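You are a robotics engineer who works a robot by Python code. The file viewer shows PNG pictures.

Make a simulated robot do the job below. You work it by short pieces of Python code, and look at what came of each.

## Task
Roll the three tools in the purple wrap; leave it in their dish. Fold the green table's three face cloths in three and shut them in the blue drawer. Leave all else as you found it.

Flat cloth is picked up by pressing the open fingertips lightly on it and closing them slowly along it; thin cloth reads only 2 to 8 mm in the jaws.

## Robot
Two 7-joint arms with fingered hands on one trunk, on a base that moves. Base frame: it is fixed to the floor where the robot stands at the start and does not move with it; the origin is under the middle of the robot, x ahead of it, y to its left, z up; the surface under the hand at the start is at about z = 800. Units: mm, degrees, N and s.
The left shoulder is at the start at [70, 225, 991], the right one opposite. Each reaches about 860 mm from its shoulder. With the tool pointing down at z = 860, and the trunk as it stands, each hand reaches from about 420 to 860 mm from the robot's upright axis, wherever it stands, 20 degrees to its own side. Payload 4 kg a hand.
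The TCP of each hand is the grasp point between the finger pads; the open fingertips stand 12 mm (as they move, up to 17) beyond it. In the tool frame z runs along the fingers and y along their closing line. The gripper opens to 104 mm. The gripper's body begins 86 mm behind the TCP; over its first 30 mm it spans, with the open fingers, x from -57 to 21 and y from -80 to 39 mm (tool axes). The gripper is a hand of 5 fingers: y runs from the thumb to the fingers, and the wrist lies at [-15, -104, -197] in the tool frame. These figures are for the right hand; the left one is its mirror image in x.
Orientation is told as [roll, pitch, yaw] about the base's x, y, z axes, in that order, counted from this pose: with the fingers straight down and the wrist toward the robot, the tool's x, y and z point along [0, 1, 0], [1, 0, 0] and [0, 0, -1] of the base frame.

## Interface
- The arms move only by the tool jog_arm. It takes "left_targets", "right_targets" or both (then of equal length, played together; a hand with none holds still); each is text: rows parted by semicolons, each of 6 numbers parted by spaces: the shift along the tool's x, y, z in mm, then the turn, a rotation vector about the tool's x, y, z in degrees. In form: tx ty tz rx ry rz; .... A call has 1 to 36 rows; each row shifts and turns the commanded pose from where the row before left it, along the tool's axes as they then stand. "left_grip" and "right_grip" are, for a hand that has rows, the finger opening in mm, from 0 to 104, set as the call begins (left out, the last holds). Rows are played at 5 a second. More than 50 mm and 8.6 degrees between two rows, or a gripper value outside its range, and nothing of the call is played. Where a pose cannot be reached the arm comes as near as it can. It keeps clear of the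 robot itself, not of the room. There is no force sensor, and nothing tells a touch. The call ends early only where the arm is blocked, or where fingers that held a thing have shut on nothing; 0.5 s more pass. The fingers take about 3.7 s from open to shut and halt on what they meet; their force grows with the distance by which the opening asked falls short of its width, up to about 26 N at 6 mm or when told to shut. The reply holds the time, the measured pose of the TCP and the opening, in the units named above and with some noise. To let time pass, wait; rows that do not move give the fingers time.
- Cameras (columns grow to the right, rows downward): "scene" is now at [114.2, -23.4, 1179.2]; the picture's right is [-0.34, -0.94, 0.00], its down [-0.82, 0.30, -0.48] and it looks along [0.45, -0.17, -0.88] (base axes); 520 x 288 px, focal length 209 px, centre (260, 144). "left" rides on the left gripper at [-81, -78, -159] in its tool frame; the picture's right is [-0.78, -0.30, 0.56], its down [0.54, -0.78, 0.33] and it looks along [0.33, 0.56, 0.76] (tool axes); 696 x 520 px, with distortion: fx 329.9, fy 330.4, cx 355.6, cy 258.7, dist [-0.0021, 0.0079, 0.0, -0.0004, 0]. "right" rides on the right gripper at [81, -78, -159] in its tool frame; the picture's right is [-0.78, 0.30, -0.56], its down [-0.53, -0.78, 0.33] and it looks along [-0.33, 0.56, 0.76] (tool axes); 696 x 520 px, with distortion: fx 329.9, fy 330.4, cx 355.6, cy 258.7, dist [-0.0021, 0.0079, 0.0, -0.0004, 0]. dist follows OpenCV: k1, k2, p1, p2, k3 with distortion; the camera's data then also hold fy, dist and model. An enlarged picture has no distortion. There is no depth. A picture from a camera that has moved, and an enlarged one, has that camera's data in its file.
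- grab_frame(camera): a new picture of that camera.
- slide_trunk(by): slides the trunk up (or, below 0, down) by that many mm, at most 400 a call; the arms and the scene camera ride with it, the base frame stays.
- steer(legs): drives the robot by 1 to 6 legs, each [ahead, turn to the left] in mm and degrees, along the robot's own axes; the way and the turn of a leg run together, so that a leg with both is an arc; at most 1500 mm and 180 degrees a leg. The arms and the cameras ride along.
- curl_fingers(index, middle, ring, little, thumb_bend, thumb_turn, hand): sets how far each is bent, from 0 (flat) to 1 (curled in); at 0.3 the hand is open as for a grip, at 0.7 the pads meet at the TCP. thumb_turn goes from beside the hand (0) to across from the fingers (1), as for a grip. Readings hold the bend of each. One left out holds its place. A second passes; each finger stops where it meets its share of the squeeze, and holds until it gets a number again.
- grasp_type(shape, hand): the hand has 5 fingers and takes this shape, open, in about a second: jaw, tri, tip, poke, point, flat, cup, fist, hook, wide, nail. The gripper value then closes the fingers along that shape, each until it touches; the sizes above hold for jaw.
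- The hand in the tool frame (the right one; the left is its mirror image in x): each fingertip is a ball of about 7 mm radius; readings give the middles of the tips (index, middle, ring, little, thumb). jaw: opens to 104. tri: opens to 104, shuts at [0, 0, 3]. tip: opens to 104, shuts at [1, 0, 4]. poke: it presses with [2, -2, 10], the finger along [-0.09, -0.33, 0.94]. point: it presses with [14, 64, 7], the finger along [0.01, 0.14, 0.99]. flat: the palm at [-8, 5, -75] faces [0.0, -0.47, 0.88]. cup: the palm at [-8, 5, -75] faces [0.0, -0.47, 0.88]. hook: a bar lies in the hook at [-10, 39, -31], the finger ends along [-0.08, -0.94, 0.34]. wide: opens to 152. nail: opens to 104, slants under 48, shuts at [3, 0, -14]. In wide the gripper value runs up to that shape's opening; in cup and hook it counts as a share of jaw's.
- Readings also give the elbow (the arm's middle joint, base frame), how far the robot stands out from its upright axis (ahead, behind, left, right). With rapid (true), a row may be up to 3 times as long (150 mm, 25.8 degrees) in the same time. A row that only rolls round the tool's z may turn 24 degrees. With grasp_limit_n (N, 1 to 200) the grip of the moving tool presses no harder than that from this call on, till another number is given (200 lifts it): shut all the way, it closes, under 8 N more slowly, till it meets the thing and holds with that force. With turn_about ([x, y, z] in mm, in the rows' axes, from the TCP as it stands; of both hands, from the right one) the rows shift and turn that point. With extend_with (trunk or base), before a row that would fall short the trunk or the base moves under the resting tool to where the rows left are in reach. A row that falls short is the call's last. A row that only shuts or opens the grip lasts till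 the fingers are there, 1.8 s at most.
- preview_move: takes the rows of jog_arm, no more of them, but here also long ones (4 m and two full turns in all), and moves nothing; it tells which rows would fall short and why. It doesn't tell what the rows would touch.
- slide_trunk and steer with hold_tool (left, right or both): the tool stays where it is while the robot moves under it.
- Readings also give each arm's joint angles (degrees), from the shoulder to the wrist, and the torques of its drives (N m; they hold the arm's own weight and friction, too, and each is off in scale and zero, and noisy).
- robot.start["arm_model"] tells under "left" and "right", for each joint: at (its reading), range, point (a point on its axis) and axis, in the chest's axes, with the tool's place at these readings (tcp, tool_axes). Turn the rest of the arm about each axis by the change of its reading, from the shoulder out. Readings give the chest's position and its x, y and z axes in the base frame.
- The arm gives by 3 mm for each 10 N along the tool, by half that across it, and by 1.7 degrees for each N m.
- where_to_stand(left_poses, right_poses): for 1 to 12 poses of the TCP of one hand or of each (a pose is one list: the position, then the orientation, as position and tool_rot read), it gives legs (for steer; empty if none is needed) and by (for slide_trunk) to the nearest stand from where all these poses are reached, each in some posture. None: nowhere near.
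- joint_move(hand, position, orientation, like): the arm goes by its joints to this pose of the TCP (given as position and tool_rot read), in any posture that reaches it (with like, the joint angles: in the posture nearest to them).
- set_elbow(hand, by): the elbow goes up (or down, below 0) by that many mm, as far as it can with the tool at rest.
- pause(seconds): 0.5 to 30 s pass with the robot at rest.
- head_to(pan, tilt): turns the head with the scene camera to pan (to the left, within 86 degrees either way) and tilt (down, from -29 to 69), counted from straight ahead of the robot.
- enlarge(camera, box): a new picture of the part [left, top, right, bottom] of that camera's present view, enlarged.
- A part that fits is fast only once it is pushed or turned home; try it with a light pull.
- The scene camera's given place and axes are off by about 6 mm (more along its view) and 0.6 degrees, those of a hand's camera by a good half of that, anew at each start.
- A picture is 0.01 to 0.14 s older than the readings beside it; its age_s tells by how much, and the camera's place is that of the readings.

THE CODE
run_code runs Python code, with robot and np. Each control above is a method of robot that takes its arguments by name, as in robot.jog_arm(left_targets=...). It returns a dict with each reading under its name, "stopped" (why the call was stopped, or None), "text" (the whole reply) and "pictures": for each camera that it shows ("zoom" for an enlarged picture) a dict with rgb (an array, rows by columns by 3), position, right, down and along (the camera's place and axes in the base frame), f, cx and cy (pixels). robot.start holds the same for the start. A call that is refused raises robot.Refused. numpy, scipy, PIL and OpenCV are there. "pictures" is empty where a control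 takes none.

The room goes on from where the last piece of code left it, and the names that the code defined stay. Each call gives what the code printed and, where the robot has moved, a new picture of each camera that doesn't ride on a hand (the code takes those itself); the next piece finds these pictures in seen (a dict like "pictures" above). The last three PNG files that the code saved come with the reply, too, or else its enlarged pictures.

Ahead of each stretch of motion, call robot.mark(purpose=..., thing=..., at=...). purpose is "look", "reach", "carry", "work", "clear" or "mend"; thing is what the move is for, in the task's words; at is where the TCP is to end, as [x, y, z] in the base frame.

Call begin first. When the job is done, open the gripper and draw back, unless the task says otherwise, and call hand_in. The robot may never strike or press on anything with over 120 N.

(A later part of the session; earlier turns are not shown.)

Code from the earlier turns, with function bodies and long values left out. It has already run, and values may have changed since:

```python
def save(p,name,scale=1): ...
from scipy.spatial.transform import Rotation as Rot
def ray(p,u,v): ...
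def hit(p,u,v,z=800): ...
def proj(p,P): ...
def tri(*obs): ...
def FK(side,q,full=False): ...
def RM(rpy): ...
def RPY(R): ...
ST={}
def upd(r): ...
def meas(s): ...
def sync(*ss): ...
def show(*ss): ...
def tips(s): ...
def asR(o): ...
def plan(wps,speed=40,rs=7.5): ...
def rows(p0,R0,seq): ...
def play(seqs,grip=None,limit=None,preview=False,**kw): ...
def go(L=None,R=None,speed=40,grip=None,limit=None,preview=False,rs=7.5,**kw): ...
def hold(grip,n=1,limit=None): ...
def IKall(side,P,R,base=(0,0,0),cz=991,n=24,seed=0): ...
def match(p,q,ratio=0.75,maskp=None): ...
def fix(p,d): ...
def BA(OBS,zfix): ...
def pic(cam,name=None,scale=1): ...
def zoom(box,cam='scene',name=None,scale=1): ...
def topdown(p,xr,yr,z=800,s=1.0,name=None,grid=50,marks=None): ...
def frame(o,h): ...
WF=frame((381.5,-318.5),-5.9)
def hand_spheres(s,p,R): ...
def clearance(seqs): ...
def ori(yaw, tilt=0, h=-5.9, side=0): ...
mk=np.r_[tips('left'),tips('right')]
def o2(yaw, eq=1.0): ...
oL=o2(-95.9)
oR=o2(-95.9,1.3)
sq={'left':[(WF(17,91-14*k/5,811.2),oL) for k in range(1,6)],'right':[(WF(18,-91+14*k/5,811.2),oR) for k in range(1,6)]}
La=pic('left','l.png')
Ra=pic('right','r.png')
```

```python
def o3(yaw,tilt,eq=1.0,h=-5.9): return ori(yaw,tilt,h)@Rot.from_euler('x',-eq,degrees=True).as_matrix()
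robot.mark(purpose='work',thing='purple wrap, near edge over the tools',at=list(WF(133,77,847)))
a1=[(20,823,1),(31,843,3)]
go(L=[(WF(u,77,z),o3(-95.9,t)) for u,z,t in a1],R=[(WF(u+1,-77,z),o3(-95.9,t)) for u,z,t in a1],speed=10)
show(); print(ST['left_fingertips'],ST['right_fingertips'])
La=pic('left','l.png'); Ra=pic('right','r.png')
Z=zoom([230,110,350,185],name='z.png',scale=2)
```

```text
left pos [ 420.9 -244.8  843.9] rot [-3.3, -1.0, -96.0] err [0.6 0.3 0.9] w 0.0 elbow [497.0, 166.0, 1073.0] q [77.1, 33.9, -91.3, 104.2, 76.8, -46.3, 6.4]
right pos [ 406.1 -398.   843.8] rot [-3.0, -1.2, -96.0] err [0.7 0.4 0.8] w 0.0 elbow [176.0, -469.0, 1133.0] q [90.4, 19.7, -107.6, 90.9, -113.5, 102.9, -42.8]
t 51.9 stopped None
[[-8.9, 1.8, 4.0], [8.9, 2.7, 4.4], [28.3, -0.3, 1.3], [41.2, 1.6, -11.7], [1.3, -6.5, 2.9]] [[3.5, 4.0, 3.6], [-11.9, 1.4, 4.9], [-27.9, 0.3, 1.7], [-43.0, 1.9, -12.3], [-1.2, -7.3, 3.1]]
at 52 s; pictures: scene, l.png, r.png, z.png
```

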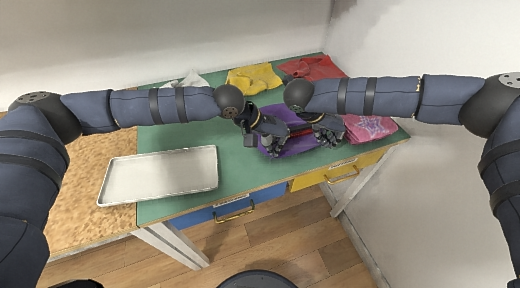

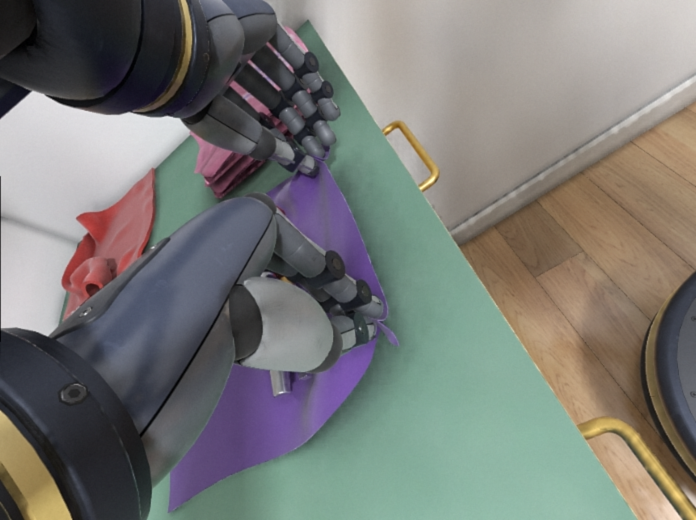

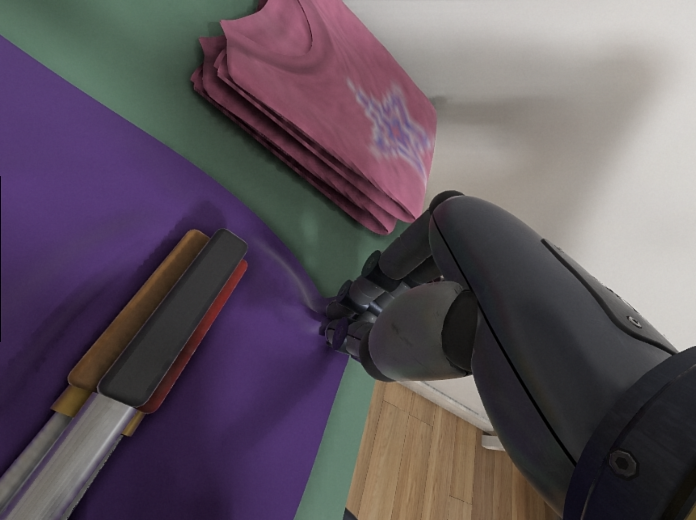

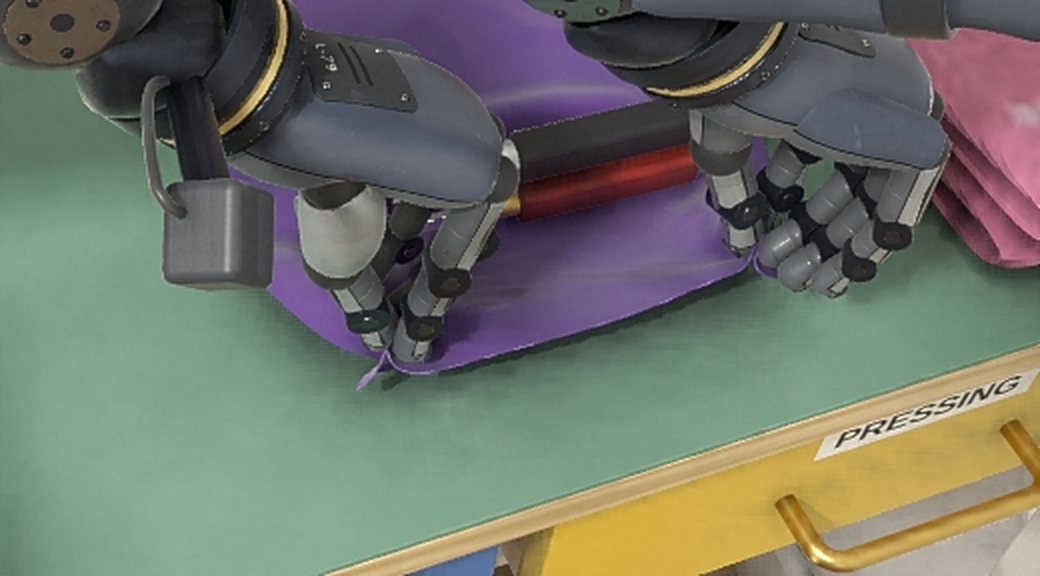

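```python
r=upd(robot.steer(legs=[[120,0]],hold_tool='both'))
show(); print(ST['robot x, y, heading'],ST['stands out'],ST['chest position'])
sync()
a2=[(54,864,12),(88,874,24),(116,866,35),(130,850,42)]
Lq=[(WF(u,77,z),o3(-95.9,t)) for u,z,t in a2]; Rq=[(WF(u+3,-77,z),o3(-95.9,t)) for u,z,t in a2]
go(L=Lq,R=Rq,speed=12,preview=True)
Ra=pic('right','r.png')
```

```text
left pos [ 422.8 -244.9  843.1] rot [-3.2, -1.0, -95.9] err [2.5 0.2 0.1] w 0.0 elbow [597.0, 138.0, 1057.0] q [72.9, 38.9, -92.9, 128.1, 55.8, -52.1, 30.5]
right pos [ 408.3 -398.5  843. ] rot [-3.0, -1.2, -95.9] err [ 2.9 -0.1  0. ] w 0.0 elbow [263.0, -547.0, 1125.0] q [88.8, 24.3, -107.4, 116.0, -110.3, 111.1, -22.5]
t 55.4 stopped None
[107.2, -60.1, -29.9] [470.0, 270.0, 480.0, 410.0] [106.0, -60.9, 1137.3]
10 rows: every row is in reach
left fingertips at the last pose, as now bent (base frame): [[510.0, -256.0, 853.0], [522.0, -258.0, 841.0], [539.0, -257.0, 831.0], [557.0, -261.0, 831.0], [518.0, -249.0, 847.0]]
right fingertips at the last pose, as now bent (base frame): [[505.0, -413.0, 845.0], [493.0, -408.0, 855.0], [484.0, -406.0, 868.0], [482.0, -408.0, 888.0], [503.0, -401.0, 849.0]]
at 55 s; pictures: scene, r.png
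```

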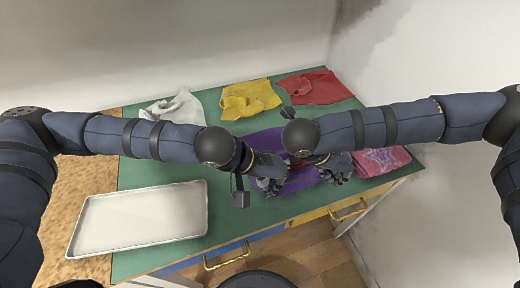

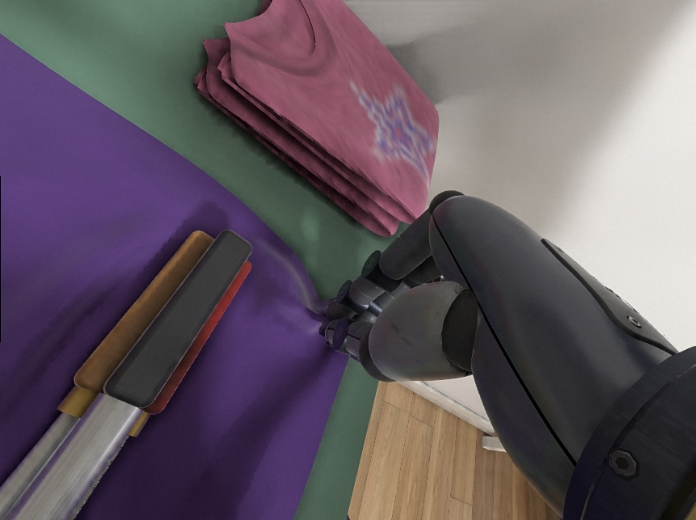

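```python
a2=[(54,859,12),(88,869,24),(114,862,35),(127,849,42)]
Lq=[(WF(u,77,z),o3(-95.9,t)) for u,z,t in a2]; Rq=[(WF(u+1,-77,z),o3(-95.9,t)) for u,z,t in a2]
go(L=Lq,R=Rq,speed=11)
show()
La=pic('left','l.png'); Ra=pic('right','r.png')
Z=zoom([220,125,350,205],name='z.png',scale=2)
```

```text
left pos [ 515.7 -254.7  849.2] rot [-42.0, -0.9, -95.1] err [-0.   0.3  0.2] w 0.0 elbow [588.0, 136.0, 1027.0] q [65.6, 37.6, -80.5, 86.7, 123.6, -60.1, -20.2]
right pos [ 500.1 -407.5  849.7] rot [-42.0, -0.6, -95.2] err [-0.8  0.7  0.7] w 0.0 elbow [364.0, -407.0, 1133.0] q [91.5, -6.4, -124.6, 52.7, -84.1, 115.2, -76.0]
t 57.9 stopped None
at 58 s; pictures: scene, l.png, r.png, z.png
```

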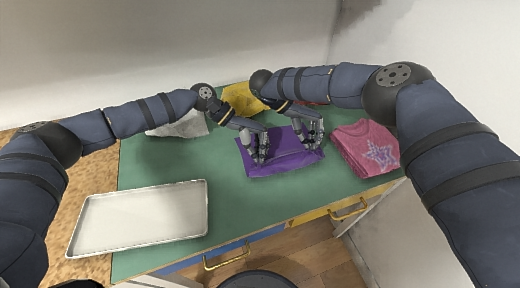

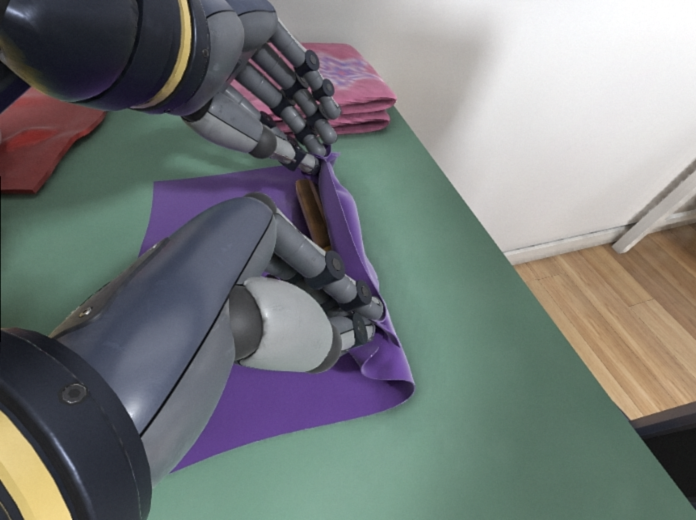

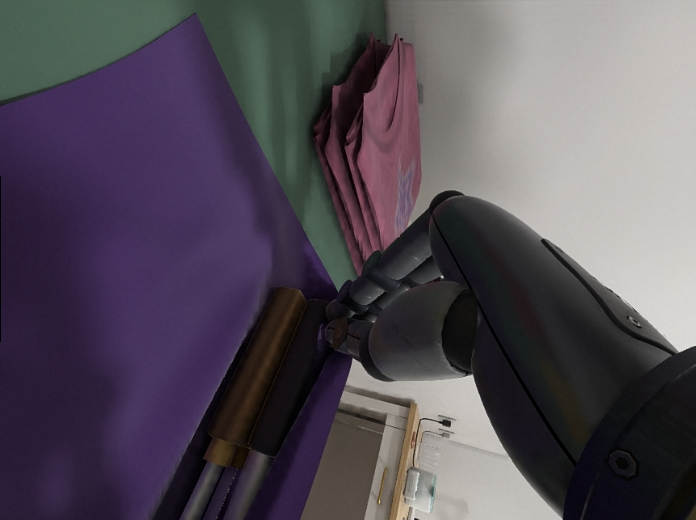

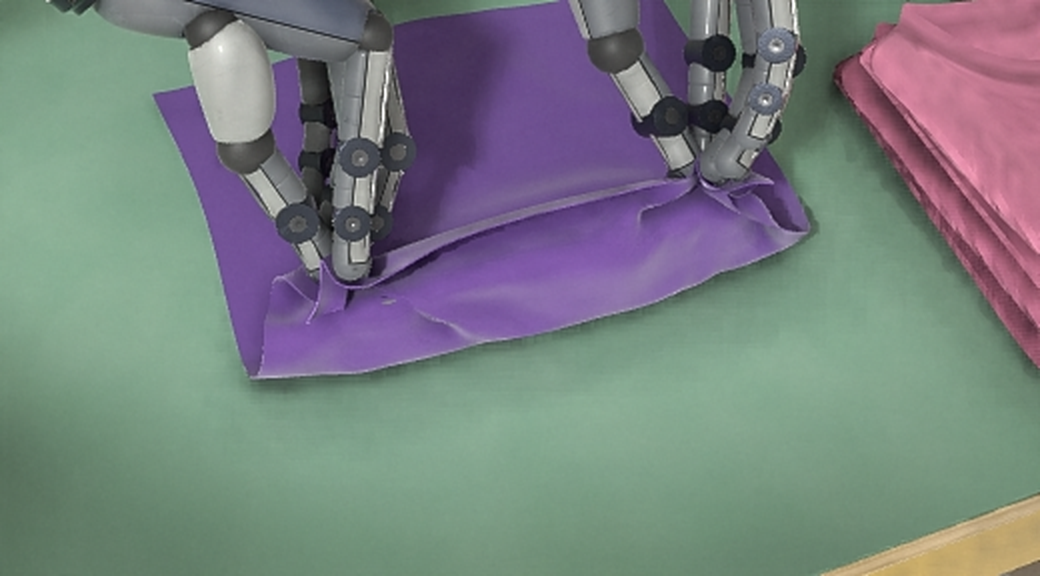

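```python
go(L=[(WF(130,77,839),o3(-95.9,42))],R=[(WF(130,-77,839),o3(-95.9,42))],speed=5)
show()
robot.mark(purpose='clear',thing='purple wrap, near edge',at=list(WF(165,91,850)))
sq={'left':[(WF(130+k,77+4*k,839),o3(-95.9,42)) for k in range(1,4)],'right':[(WF(130+k,-77-4*k,839),o3(-95.9,42)) for k in range(1,4)]}
play(sq,grip={'left':34,'right':34})
go(L=[(WF(150,90,843),o3(-95.9,34)),(WF(185,91,856),o3(-95.9,12))],R=[(WF(150,-90,843),o3(-95.9,34)),(WF(185,-91,856),o3(-95.9,12))],speed=[8,16])
show()
La=pic('left','l.png'); Ra=pic('right','r.png')
Z=zoom([220,125,350,205],name='z.png',scale=2)
```

```text
left pos [ 518.8 -255.4  839. ] rot [-41.9, -0.9, -95.1] err [ 0.1 -0.1  0. ] w 0.0 elbow [586.0, 132.0, 1021.0] q [64.6, 36.8, -80.4, 84.7, 123.4, -60.4, -21.8]
right pos [ 502.9 -408.4  846.6] rot [-42.0, -0.6, -95.2] err [0.  0.1 7.6] w 0.0 elbow [365.0, -403.0, 1129.0] q [90.6, -7.1, -124.8, 50.5, -84.7, 115.0, -77.2]
t 59.5 stopped None
left pos [ 574.8 -246.6  857. ] rot [-12.0, -0.9, -95.5] err [-0.1  0.4  1. ] w 35.6 elbow [597.0, 161.0, 1074.0] q [75.3, 43.4, -86.1, 99.0, 98.9, -50.6, -14.1]
right pos [ 556.  -427.5  856.9] rot [-11.8, -0.9, -95.5] err [-0.2  0.5  0.9] w 35.3 elbow [337.0, -459.0, 1166.0] q [96.7, 3.9, -117.4, 70.6, -96.9, 99.6, -53.7]
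t 62.9 stopped None
at 63 s; pictures: scene, l.png, r.png, z.png
```

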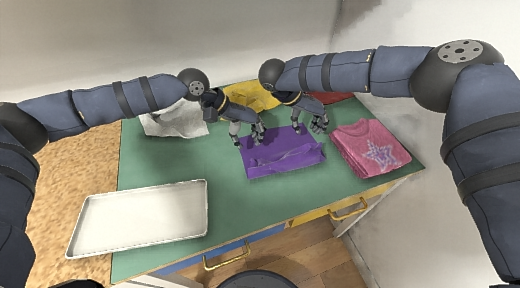

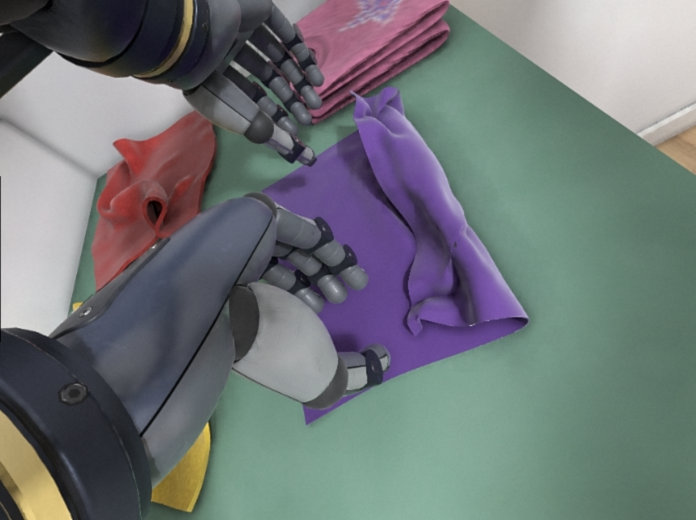

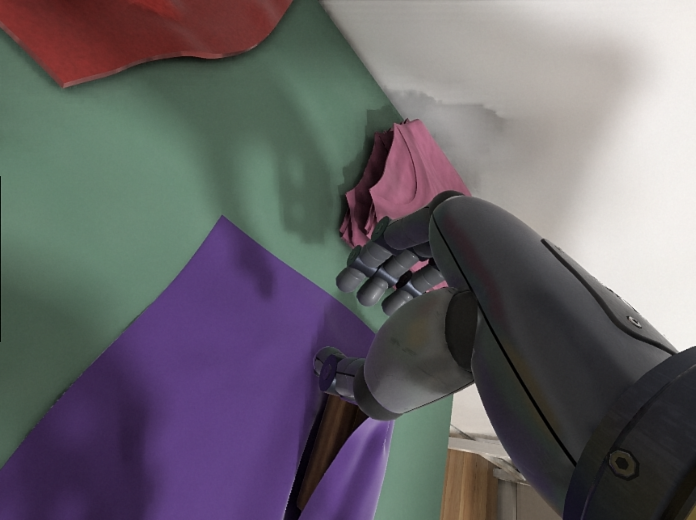

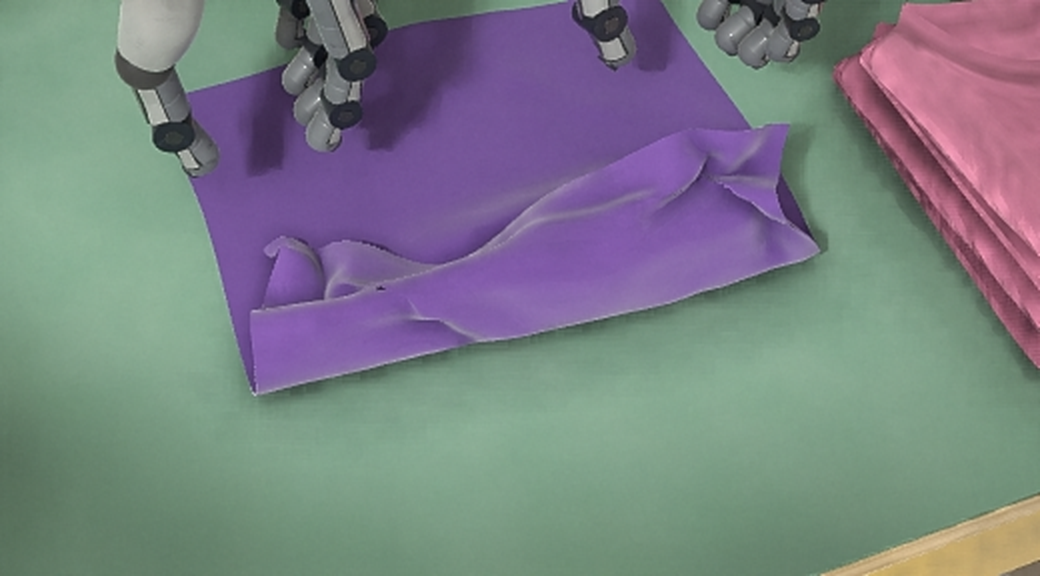

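```python
Zl=zoom([320,70,600,350],'left','zl.png')
Zr_=zoom([230,360,440,520],'right','zr.png')
topdown(Z,(420,600),(-490,-180),820,3.4,'t.png',grid=20)
print('FL',hit(La,305,424,802),'FR',hit(Ra,222,214,802))
def inW(P,o=(381.5,-318.5),h=-5.9):
    c,s=np.cos(np.radians(h)),np.sin(np.radians(h)); d=np.array(P)[:2]-o
    return np.array([d[0]*c+d[1]*s,-d[0]*s+d[1]*c,P[2]]).round(1)
print(inW(hit(La,305,424,802)),inW(hit(Ra,222,214,802)))
print('left fold',inW(tri((La,528,321),(Z,255/2,394/2))[0]),'mandrel spot',inW(tri((La,455,243),(Z,381/2,288/2))[0]))
print('flap L corner',inW(tri((La,416,336),(Z,268/2,250/2))[0]),'flap R corner',inW(tri((La,353,93),(Z,790/2,124/2))[0]))
print('wood bottom',inW(hit(Ra,295,519,802)),inW(hit(Ra,322,400,802)))
```

```text
FL [ 656.5 -224.2  802. ] FR [ 627.4 -471.9  802. ]
[263.8 122.  802. ] [ 260.4 -127.3  802. ]
left fold [ 99.5 120.4 808.3] mandrel spot [115.3  63.6 833.8]
flap L corner [167.2  96.3 800.7] flap R corner [ 126.5 -117.6  851.3]
wood bottom [127.5   3.5 802. ] [137.3 -61.3 802. ]
at 63 s; pictures: zl.png, zr.png, t.png
```

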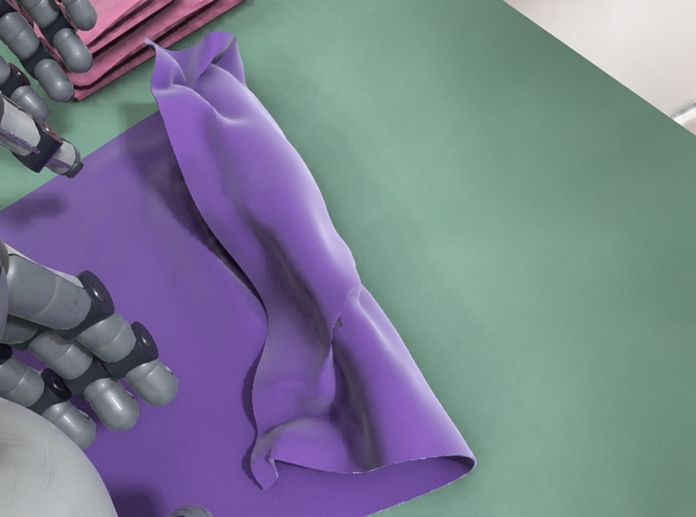

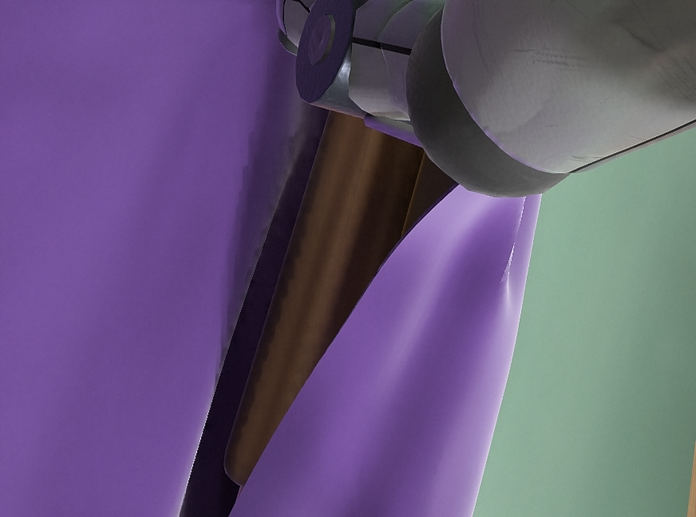

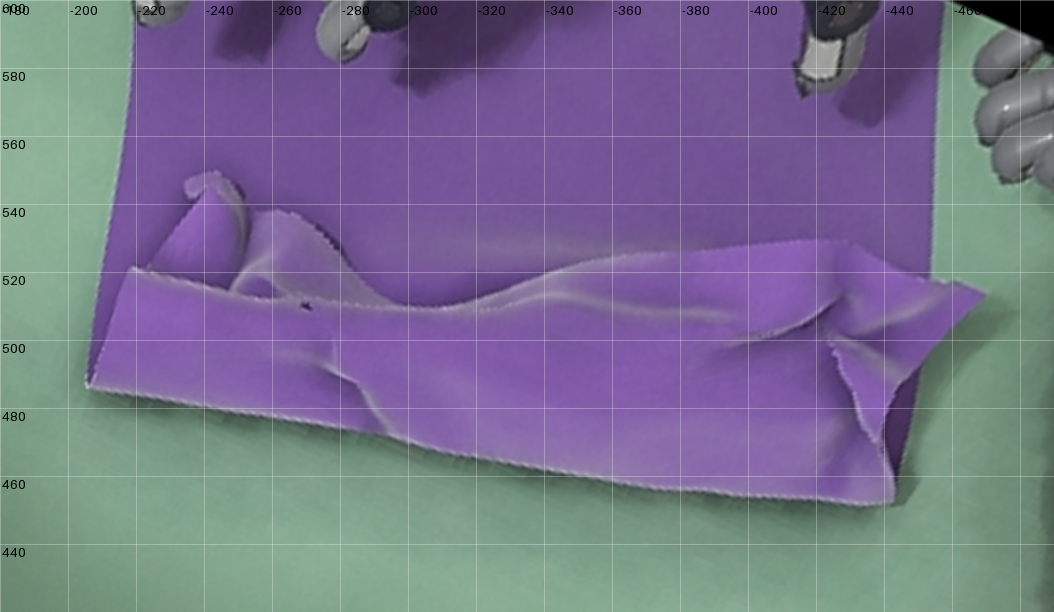

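```python
robot.mark(purpose='reach',thing='purple wrap, far edge',at=list(WF(246,89,811)))
Lq=[(WF(243,89,835),oL),(WF(246,89,819),oL),(WF(246,89,811.3),oL)]; Rq=[(WF(245,-93,835),oR),(WF(248,-93,819),oR),(WF(248,-93,811.3),oR)]
go(L=Lq[:2],R=Rq[:2],speed=[22,10])
show()
La=pic('left','l.png'); Ra=pic('right','r.png')
mk=np.r_[tips('left'),tips('right')]
topdown(Ra,(540,700),(-500,-190),802,3,'t2.png',grid=20,marks=mk)
topdown(La,(540,700),(-500,-190),802,3,'t.png',grid=20,marks=mk)
```

```text
left pos [ 635. -255.  819.] rot [-0.2, -1.0, -95.7] err [-0.3  0.3  0. ] w 35.6 elbow [597.0, 150.0, 1066.0] q [73.8, 41.3, -88.5, 92.1, 90.0, -44.9, -20.1]
right pos [ 618.  -436.2  819.7] rot [-0.1, -1.3, -95.8] err [-0.6  0.3  0.7] w 35.3 elbow [351.0, -437.0, 1136.0] q [91.4, -0.6, -119.1, 59.9, -104.6, 89.0, -50.4]
t 64.4 stopped None
at 64 s; pictures: scene, r.png, t2.png, t.png
```

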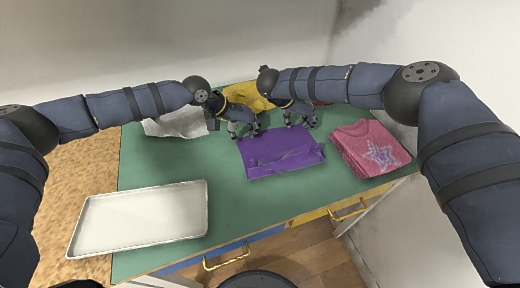

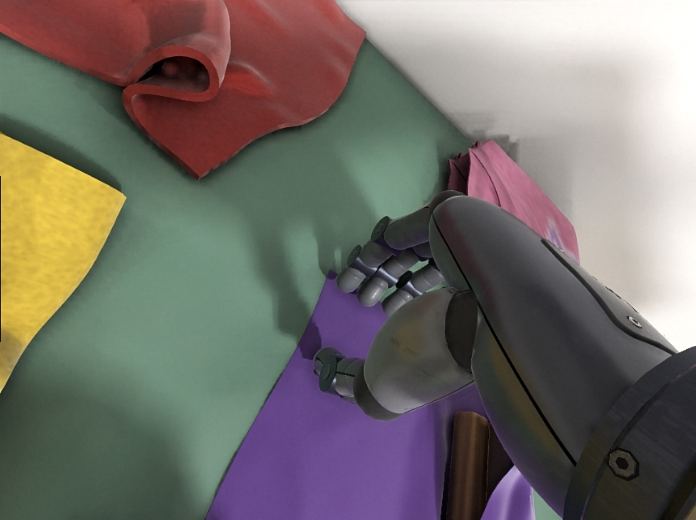

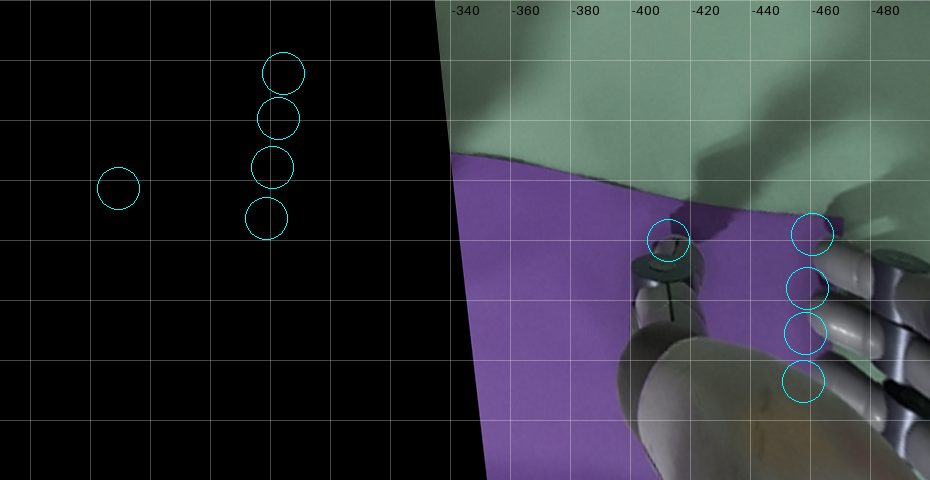

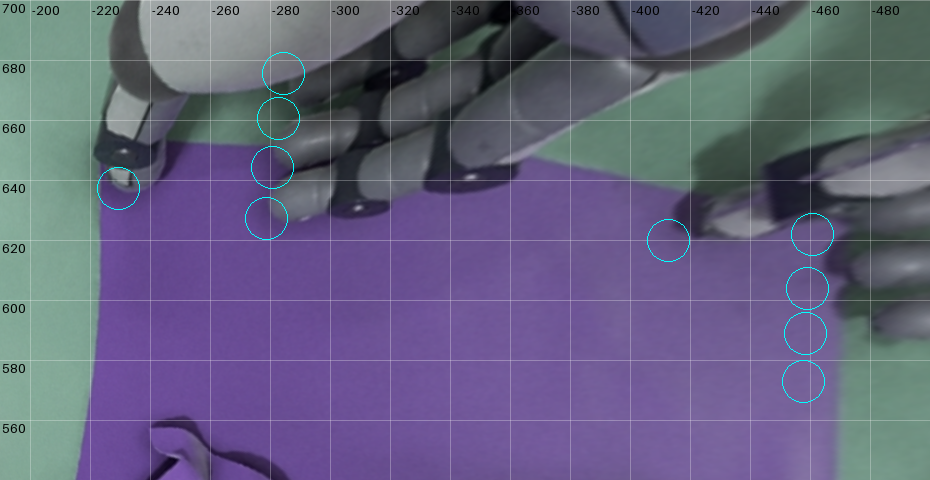

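```python
go(L=[(WF(247,87,811.2),oL)],R=[(WF(248,-92,811.2),oR)],speed=3)
show()
robot.mark(purpose='work',thing='purple wrap, far edge round the tools',at=list(WF(58,73,826)))
sq={'left':[(WF(247,87-14*k/5,811.2),oL) for k in range(1,6)],'right':[(WF(248,-92+14*k/5,811.2),oR) for k in range(1,6)]}
play(sq,grip={'left':0,'right':0},limit=20)
show()
a1=[(245,825,-1),(229,858,-4)]
go(L=[(WF(u,73,z),o3(-95.9,t)) for u,z,t in a1],R=[(WF(u+1,-78,z),o3(-95.9,t)) for u,z,t in a1],speed=12)
show()
La=pic('left','l.png'); Ra=pic('right','r.png')
Z=zoom([215,100,355,195],name='z.png',scale=2)
a2=[(186,896,-10),(128,912,-17),(90,903,-23),(62,876,-28),(54,845,-30),(58,828,-30)]
Lq=[(WF(u,73,z),o3(-95.9,t)) for u,z,t in a2]; Rq=[(WF(u+3,-78,z),o3(-95.9,t)) for u,z,t in a2]
go(L=Lq,R=Rq,speed=15,preview=True)
```

```text
left pos [ 635.3 -256.6  812.8] rot [-0.2, -1.0, -95.7] err [-0.8  0.8  1.6] w 35.6 elbow [596.0, 148.0, 1062.0] q [73.1, 40.8, -88.6, 91.3, 89.8, -44.4, -20.6]
right pos [ 618.3 -434.7  812.8] rot [0.0, -1.2, -95.8] err [-0.4  0.8  1.6] w 34.4 elbow [352.0, -435.0, 1132.0] q [90.5, -1.0, -119.4, 59.2, -105.0, 88.5, -50.3]
t 65.5 stopped None
left pos [ 633.5 -270.4  813.2] rot [-0.2, -1.0, -95.7] err [-1.2  0.9  2. ] w 0.0 elbow [598.0, 135.0, 1061.0] q [73.3, 38.5, -88.5, 89.6, 89.2, -44.6, -19.6]
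right pos [ 619.8 -421.2  812.8] rot [0.0, -1.2, -95.8] err [-0.4  0.4  1.6] w 0.0 elbow [353.0, -432.0, 1121.0] q [88.4, -1.5, -115.2, 58.8, -108.5, 91.4, -50.1]
t 67.0 stopped None
left pos [ 616.2 -269.2  858.9] rot [4.1, -1.0, -96.0] err [-0.6  0.2  0.9] w 0.0 elbow [602.0, 146.0, 1087.0] q [79.1, 41.0, -89.7, 99.5, 82.3, -46.4, -9.2]
right pos [ 601.6 -419.2  858.8] rot [3.8, -1.0, -95.9] err [-0.7  0.5  0.8] w 0.0 elbow [335.0, -463.0, 1157.0] q [94.8, 4.8, -113.3, 73.4, -108.1, 94.1, -42.9]
t 68.5 stopped None
17 rows: every row is in reach
left fingertips at the last pose, as now bent (base frame): [[442.0, -256.0, 821.0], [457.0, -256.0, 832.0], [470.0, -258.0, 843.0], [477.0, -261.0, 861.0], [449.0, -248.0, 826.0]]
right fingertips at the last pose, as now bent (base frame): [[442.0, -408.0, 828.0], [426.0, -404.0, 820.0], [409.0, -404.0, 815.0], [390.0, -404.0, 818.0], [435.0, -399.0, 825.0]]
at 69 s; pictures: scene, l.png, r.png, z.png
```

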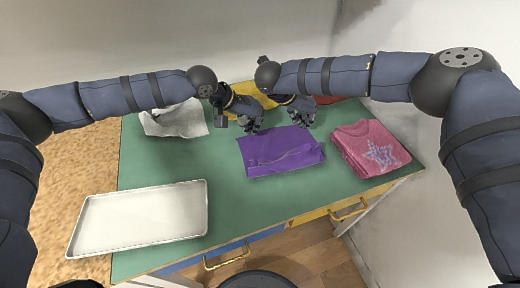

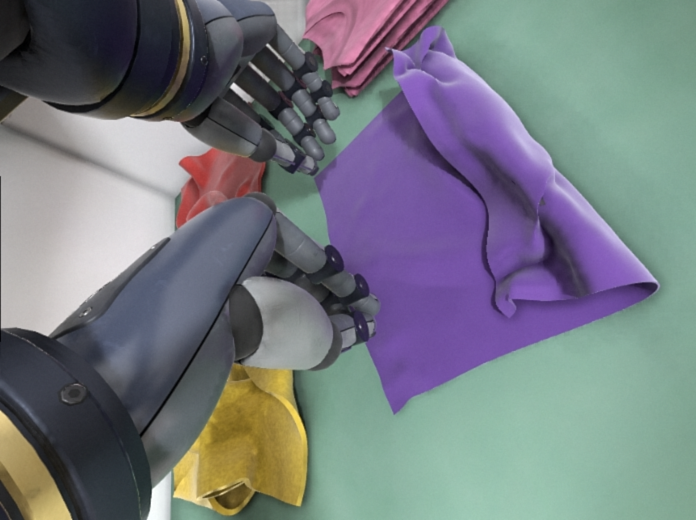

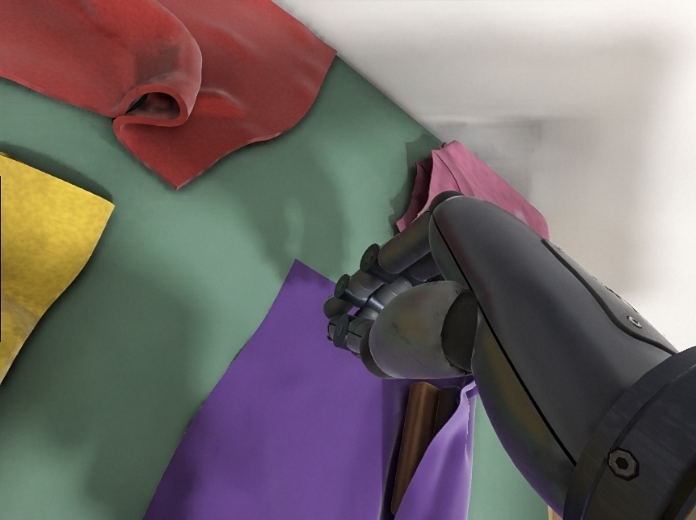

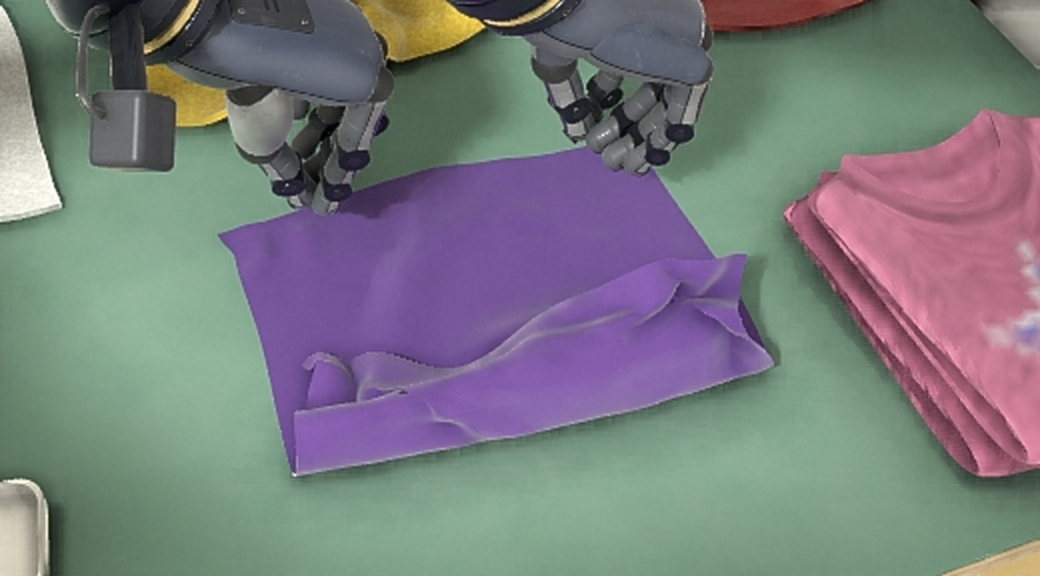

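```python
print('FL',inW(hit(La,394,414,802)),'FR',inW(hit(Ra,295,259,802)))
robot.mark(purpose='mend',thing='purple wrap, far edge',at=list(WF(246,86,811)))
go(L=[(WF(243,84,828),oL),(WF(246,85,817),oL),(WF(246,85,811.2),oL)],R=[(WF(244,-88,828),oR),(WF(247,-89,817),oR),(WF(247,-89,811.2),oR)],speed=[8,6,3],grip={'left':40,'right':40})
show(); print(tips('left'),tips('right'))
La=pic('left','l.png'); Ra=pic('right','r.png')
mk=np.r_[tips('left'),tips('right')]
topdown(La,(540,700),(-500,-190),802,3,'t.png',grid=20,marks=mk)
```

```text
FL [263.  118.1 802. ] FR [ 259.9 -128.7  802. ]
left pos [ 634.5 -259.1  812.8] rot [0.3, -0.9, -96.0] err [-0.4  0.1  1.6] w 38.3 elbow [597.0, 146.0, 1062.0] q [73.4, 40.4, -88.8, 91.5, 89.1, -44.4, -20.1]
right pos [ 617.6 -431.9  813.4] rot [0.3, -1.0, -95.9] err [-0.4  0.5  2.2] w 38.3 elbow [349.0, -440.0, 1122.0] q [88.9, 0.1, -115.3, 59.9, -108.6, 90.8, -50.2]
t 71.7 stopped None
[[ 625.6 -285.3  808.8]
 [ 642.5 -286.9  809.4]
 [ 659.7 -289.8  813.4]
 [ 674.  -292.7  825. ]
 [ 637.6 -231.4  809. ]] [[ 620.5 -459.8  809.1]
 [ 604.2 -457.   809.4]
 [ 588.7 -455.6  813.3]
 [ 572.4 -456.9  825.6]
 [ 620.5 -403.2  810.4]]
at 72 s; pictures: scene, l.png, r.png, t.png
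```

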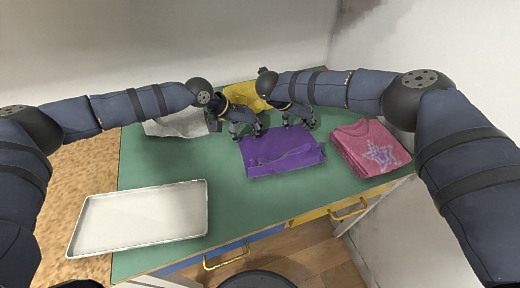

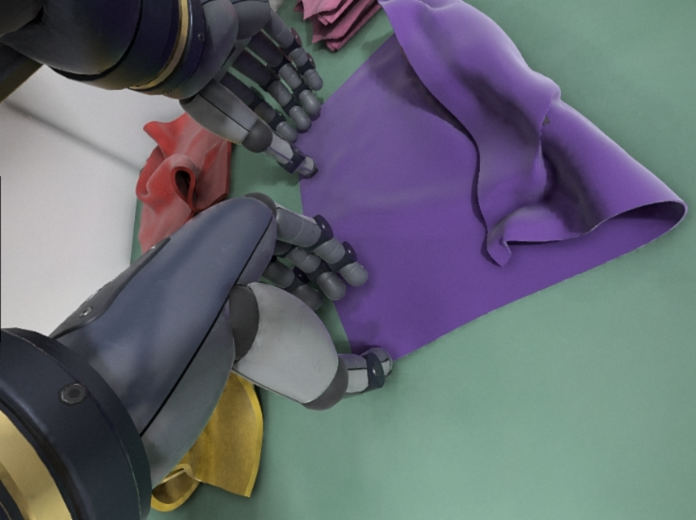

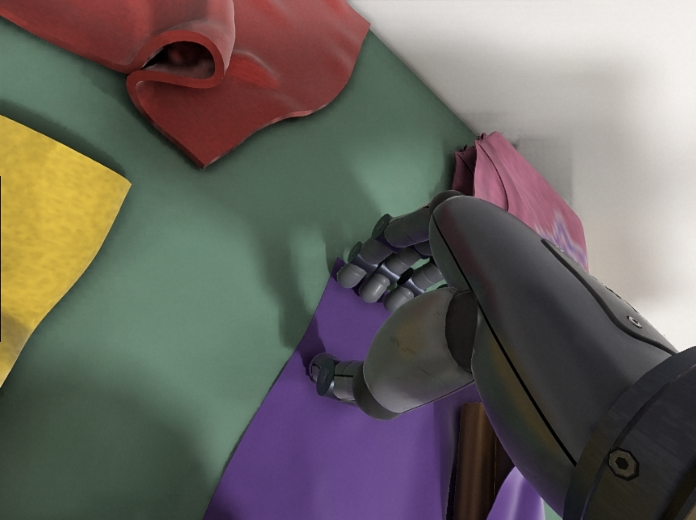

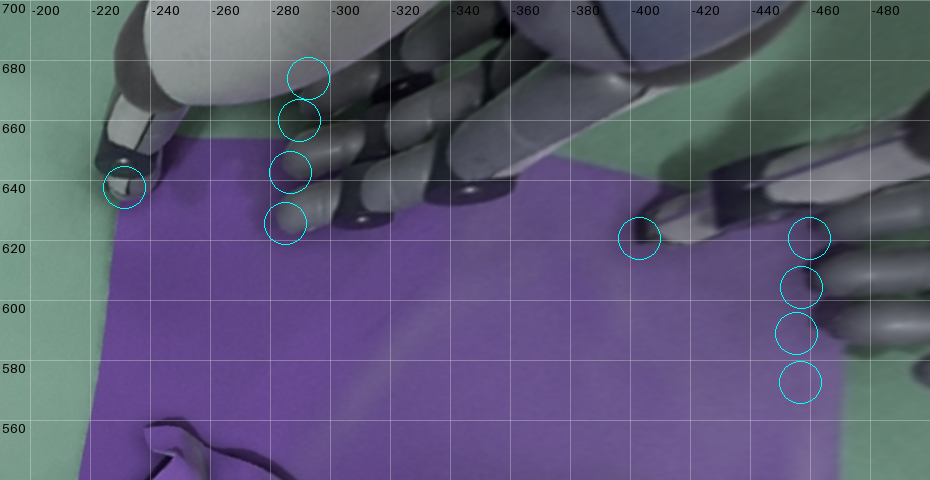

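```python
go(L=[(WF(246,84,815.5),oL),(WF(246,78,815.5),oL),(WF(246,78,811.2),oL)],speed=4)
sq={'left':[(WF(246,78-15*min(k,6)/6,811.2),oL) for k in range(1,10)],'right':[(WF(247,-89+15*min(k,6)/6,811.4),oR) for k in range(1,10)]}
play(sq,grip={'left':0,'right':0},limit=26)
show(); print(ST['left_fingertips'],ST['right_fingertips'])
La=pic('left','l.png'); Ra=pic('right','r.png')
Z=zoom([230,105,330,160],name='z.png',scale=2)
```

```text
left pos [ 631.9 -280.2  812.9] rot [0.3, -0.9, -96.0] err [-0.8  0.9  1.7] w 0.0 elbow [599.0, 126.0, 1059.0] q [73.6, 37.0, -88.5, 88.9, 88.2, -44.9, -18.8]
right pos [ 619.  -417.2  812.3] rot [0.2, -1.1, -95.9] err [-0.6  0.3  0.9] w 0.0 elbow [353.0, -431.0, 1121.0] q [88.7, -1.5, -115.1, 59.6, -108.4, 91.6, -49.3]
t 75.2 stopped None
[[-5.6, -2.2, 3.0], [13.2, 0.2, 2.9], [27.9, -0.6, -0.3], [42.1, 2.0, -12.2], [2.9, 1.6, -1.0]] [[6.2, 1.0, 4.5], [-12.1, 0.3, 4.5], [-28.8, 0.2, 0.2], [-42.9, 1.7, -12.0], [-3.4, -0.5, 1.8]]
at 76 s; pictures: scene, l.png, r.png, z.png
```

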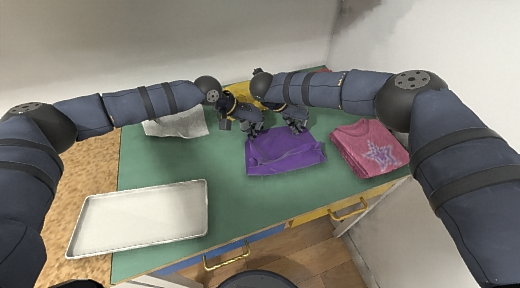

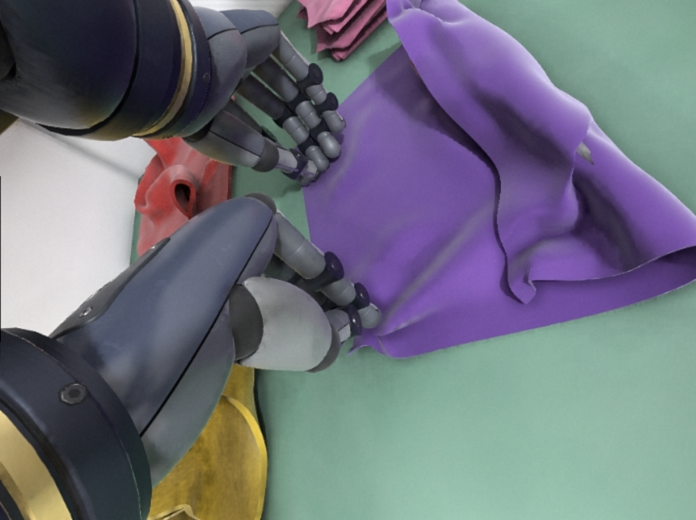

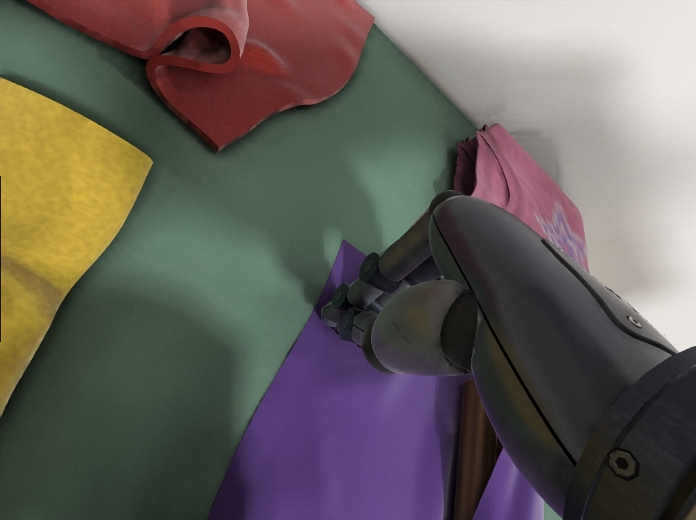

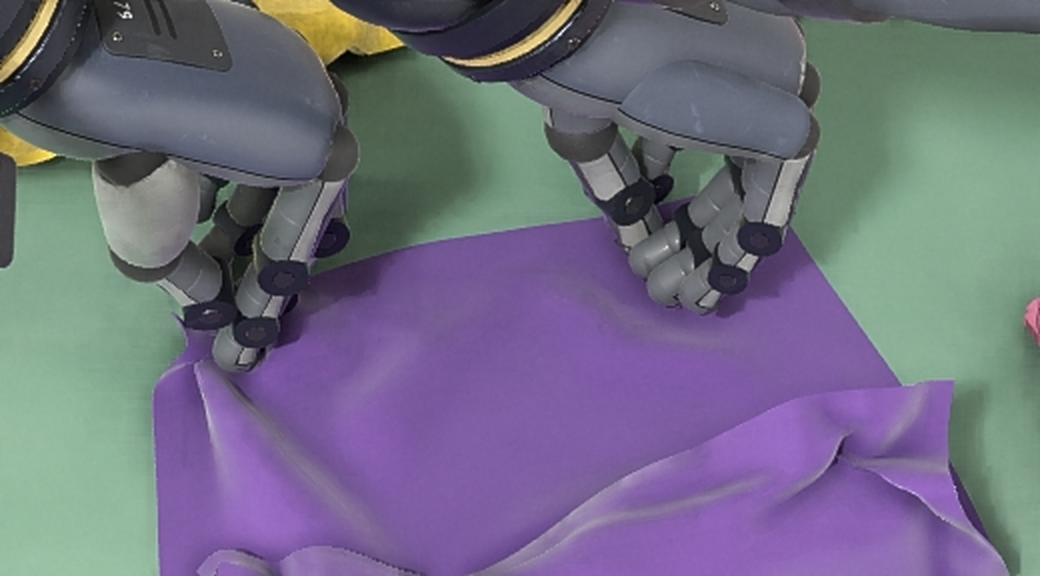

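```python
Za=zoom([530,100,650,200],'left','za.png')
Zb=zoom([310,270,430,370],'left','zb.png')
Zc=zoom([280,225,420,355],'right','zc.png')
print(inW(hit(La,585,152,825)),inW(hit(La,585,152,812)))
```

```text
[112.9  60.8 825. ] [108.3  53.1 812. ]
at 78 s; pictures: za.png, zb.png, zc.png
```

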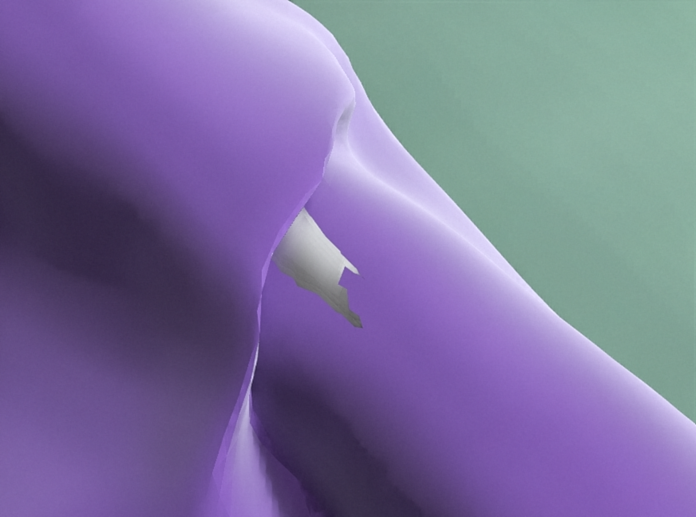

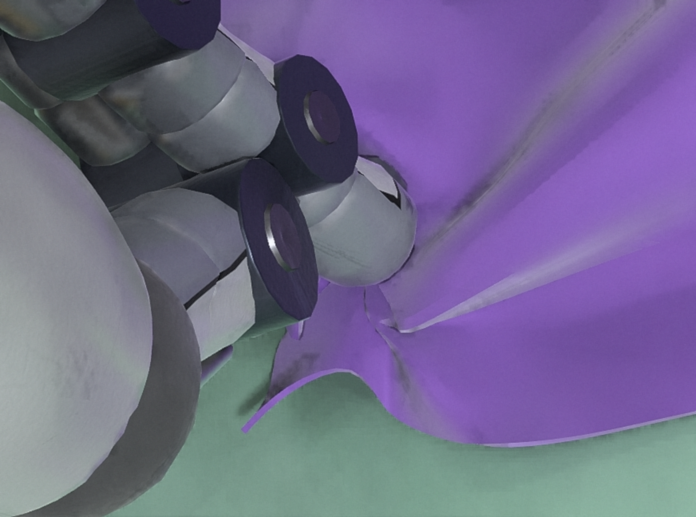

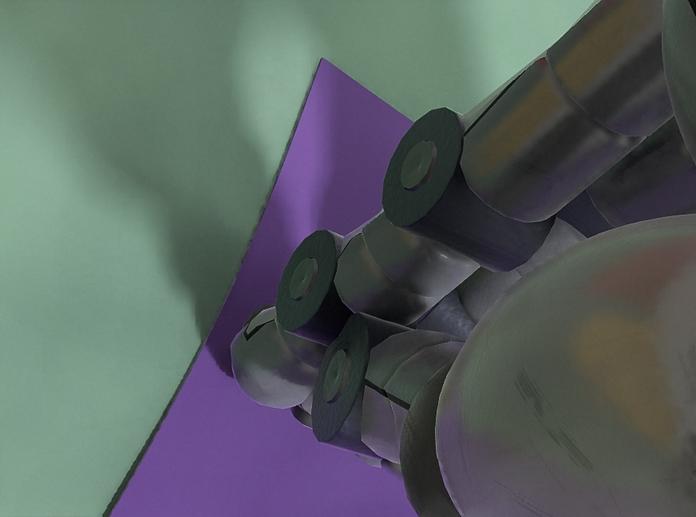

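```python
go(L=[(WF(246,64,823),oL)],R=[(WF(251,-86,819),oR)],speed=3,grip={'right':40})
show()
La=pic('left','l.png'); Ra=pic('right','r.png')
Zb=zoom([310,270,430,370],'left','zb.png')
```

```text
left pos [ 632.3 -279.2  823.9] rot [0.2, -0.9, -96.0] err [-0.5  0.9  0.9] w 0.0 elbow [600.0, 128.0, 1068.0] q [75.1, 37.5, -89.1, 89.8, 89.1, -45.2, -18.3]
right pos [ 622.5 -429.4  819.8] rot [0.2, -1.1, -95.9] err [0.2 0.4 0.8] w 38.2 elbow [351.0, -436.0, 1125.0] q [89.3, -0.7, -115.0, 58.7, -108.2, 91.3, -51.1]
t 81.7 stopped None
at 82 s; pictures: scene, l.png, r.png, zb.png
```

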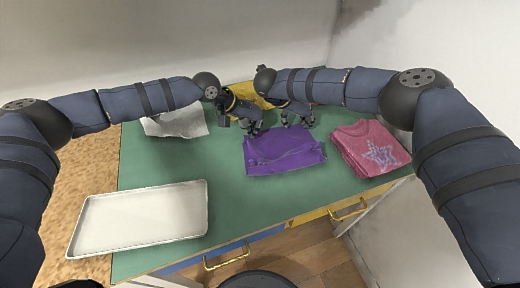

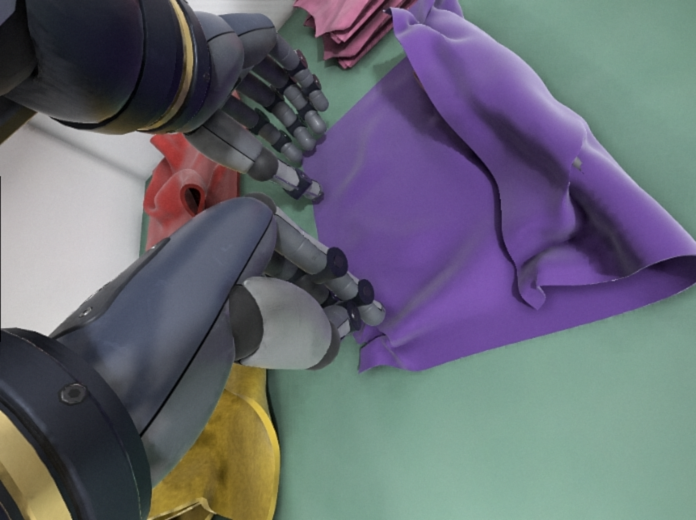

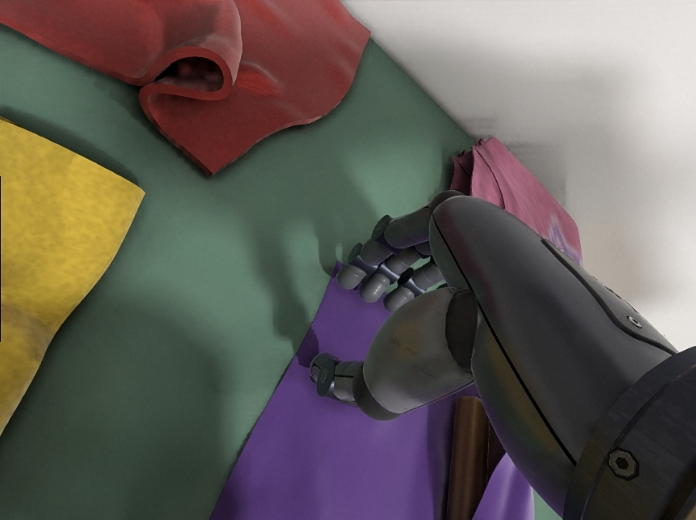

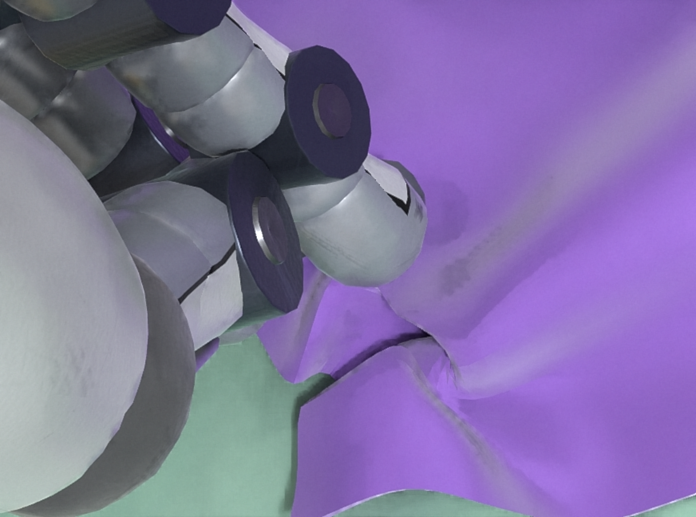

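```python
go(L=[(WF(249,72,822),oL),(WF(249,76,818),oL)],speed=1.5,grip={'left':44})
La=pic('left','l.png')
mk=np.r_[tips('left'),tips('right')]
topdown(La,(560,700),(-500,-190),803,3,'t.png',grid=20,marks=mk)
Z=zoom([230,105,330,160],name='z.png',scale=2)
show()
```

```text
left pos [ 636.8 -268.1  818.9] rot [0.3, -0.9, -96.0] err [-0.2  0.4  0.9] w 42.8 elbow [599.0, 137.0, 1065.0] q [74.3, 39.1, -88.7, 90.2, 89.7, -45.0, -20.0]
right pos [ 622.5 -429.3  819.8] rot [0.2, -1.1, -95.9] err [0.2 0.5 0.8] w 38.2 elbow [351.0, -435.0, 1125.0] q [89.3, -0.8, -115.0, 58.7, -108.3, 91.3, -51.0]
t 84.1 stopped None
at 84 s; pictures: scene, l.png, t.png, z.png
```

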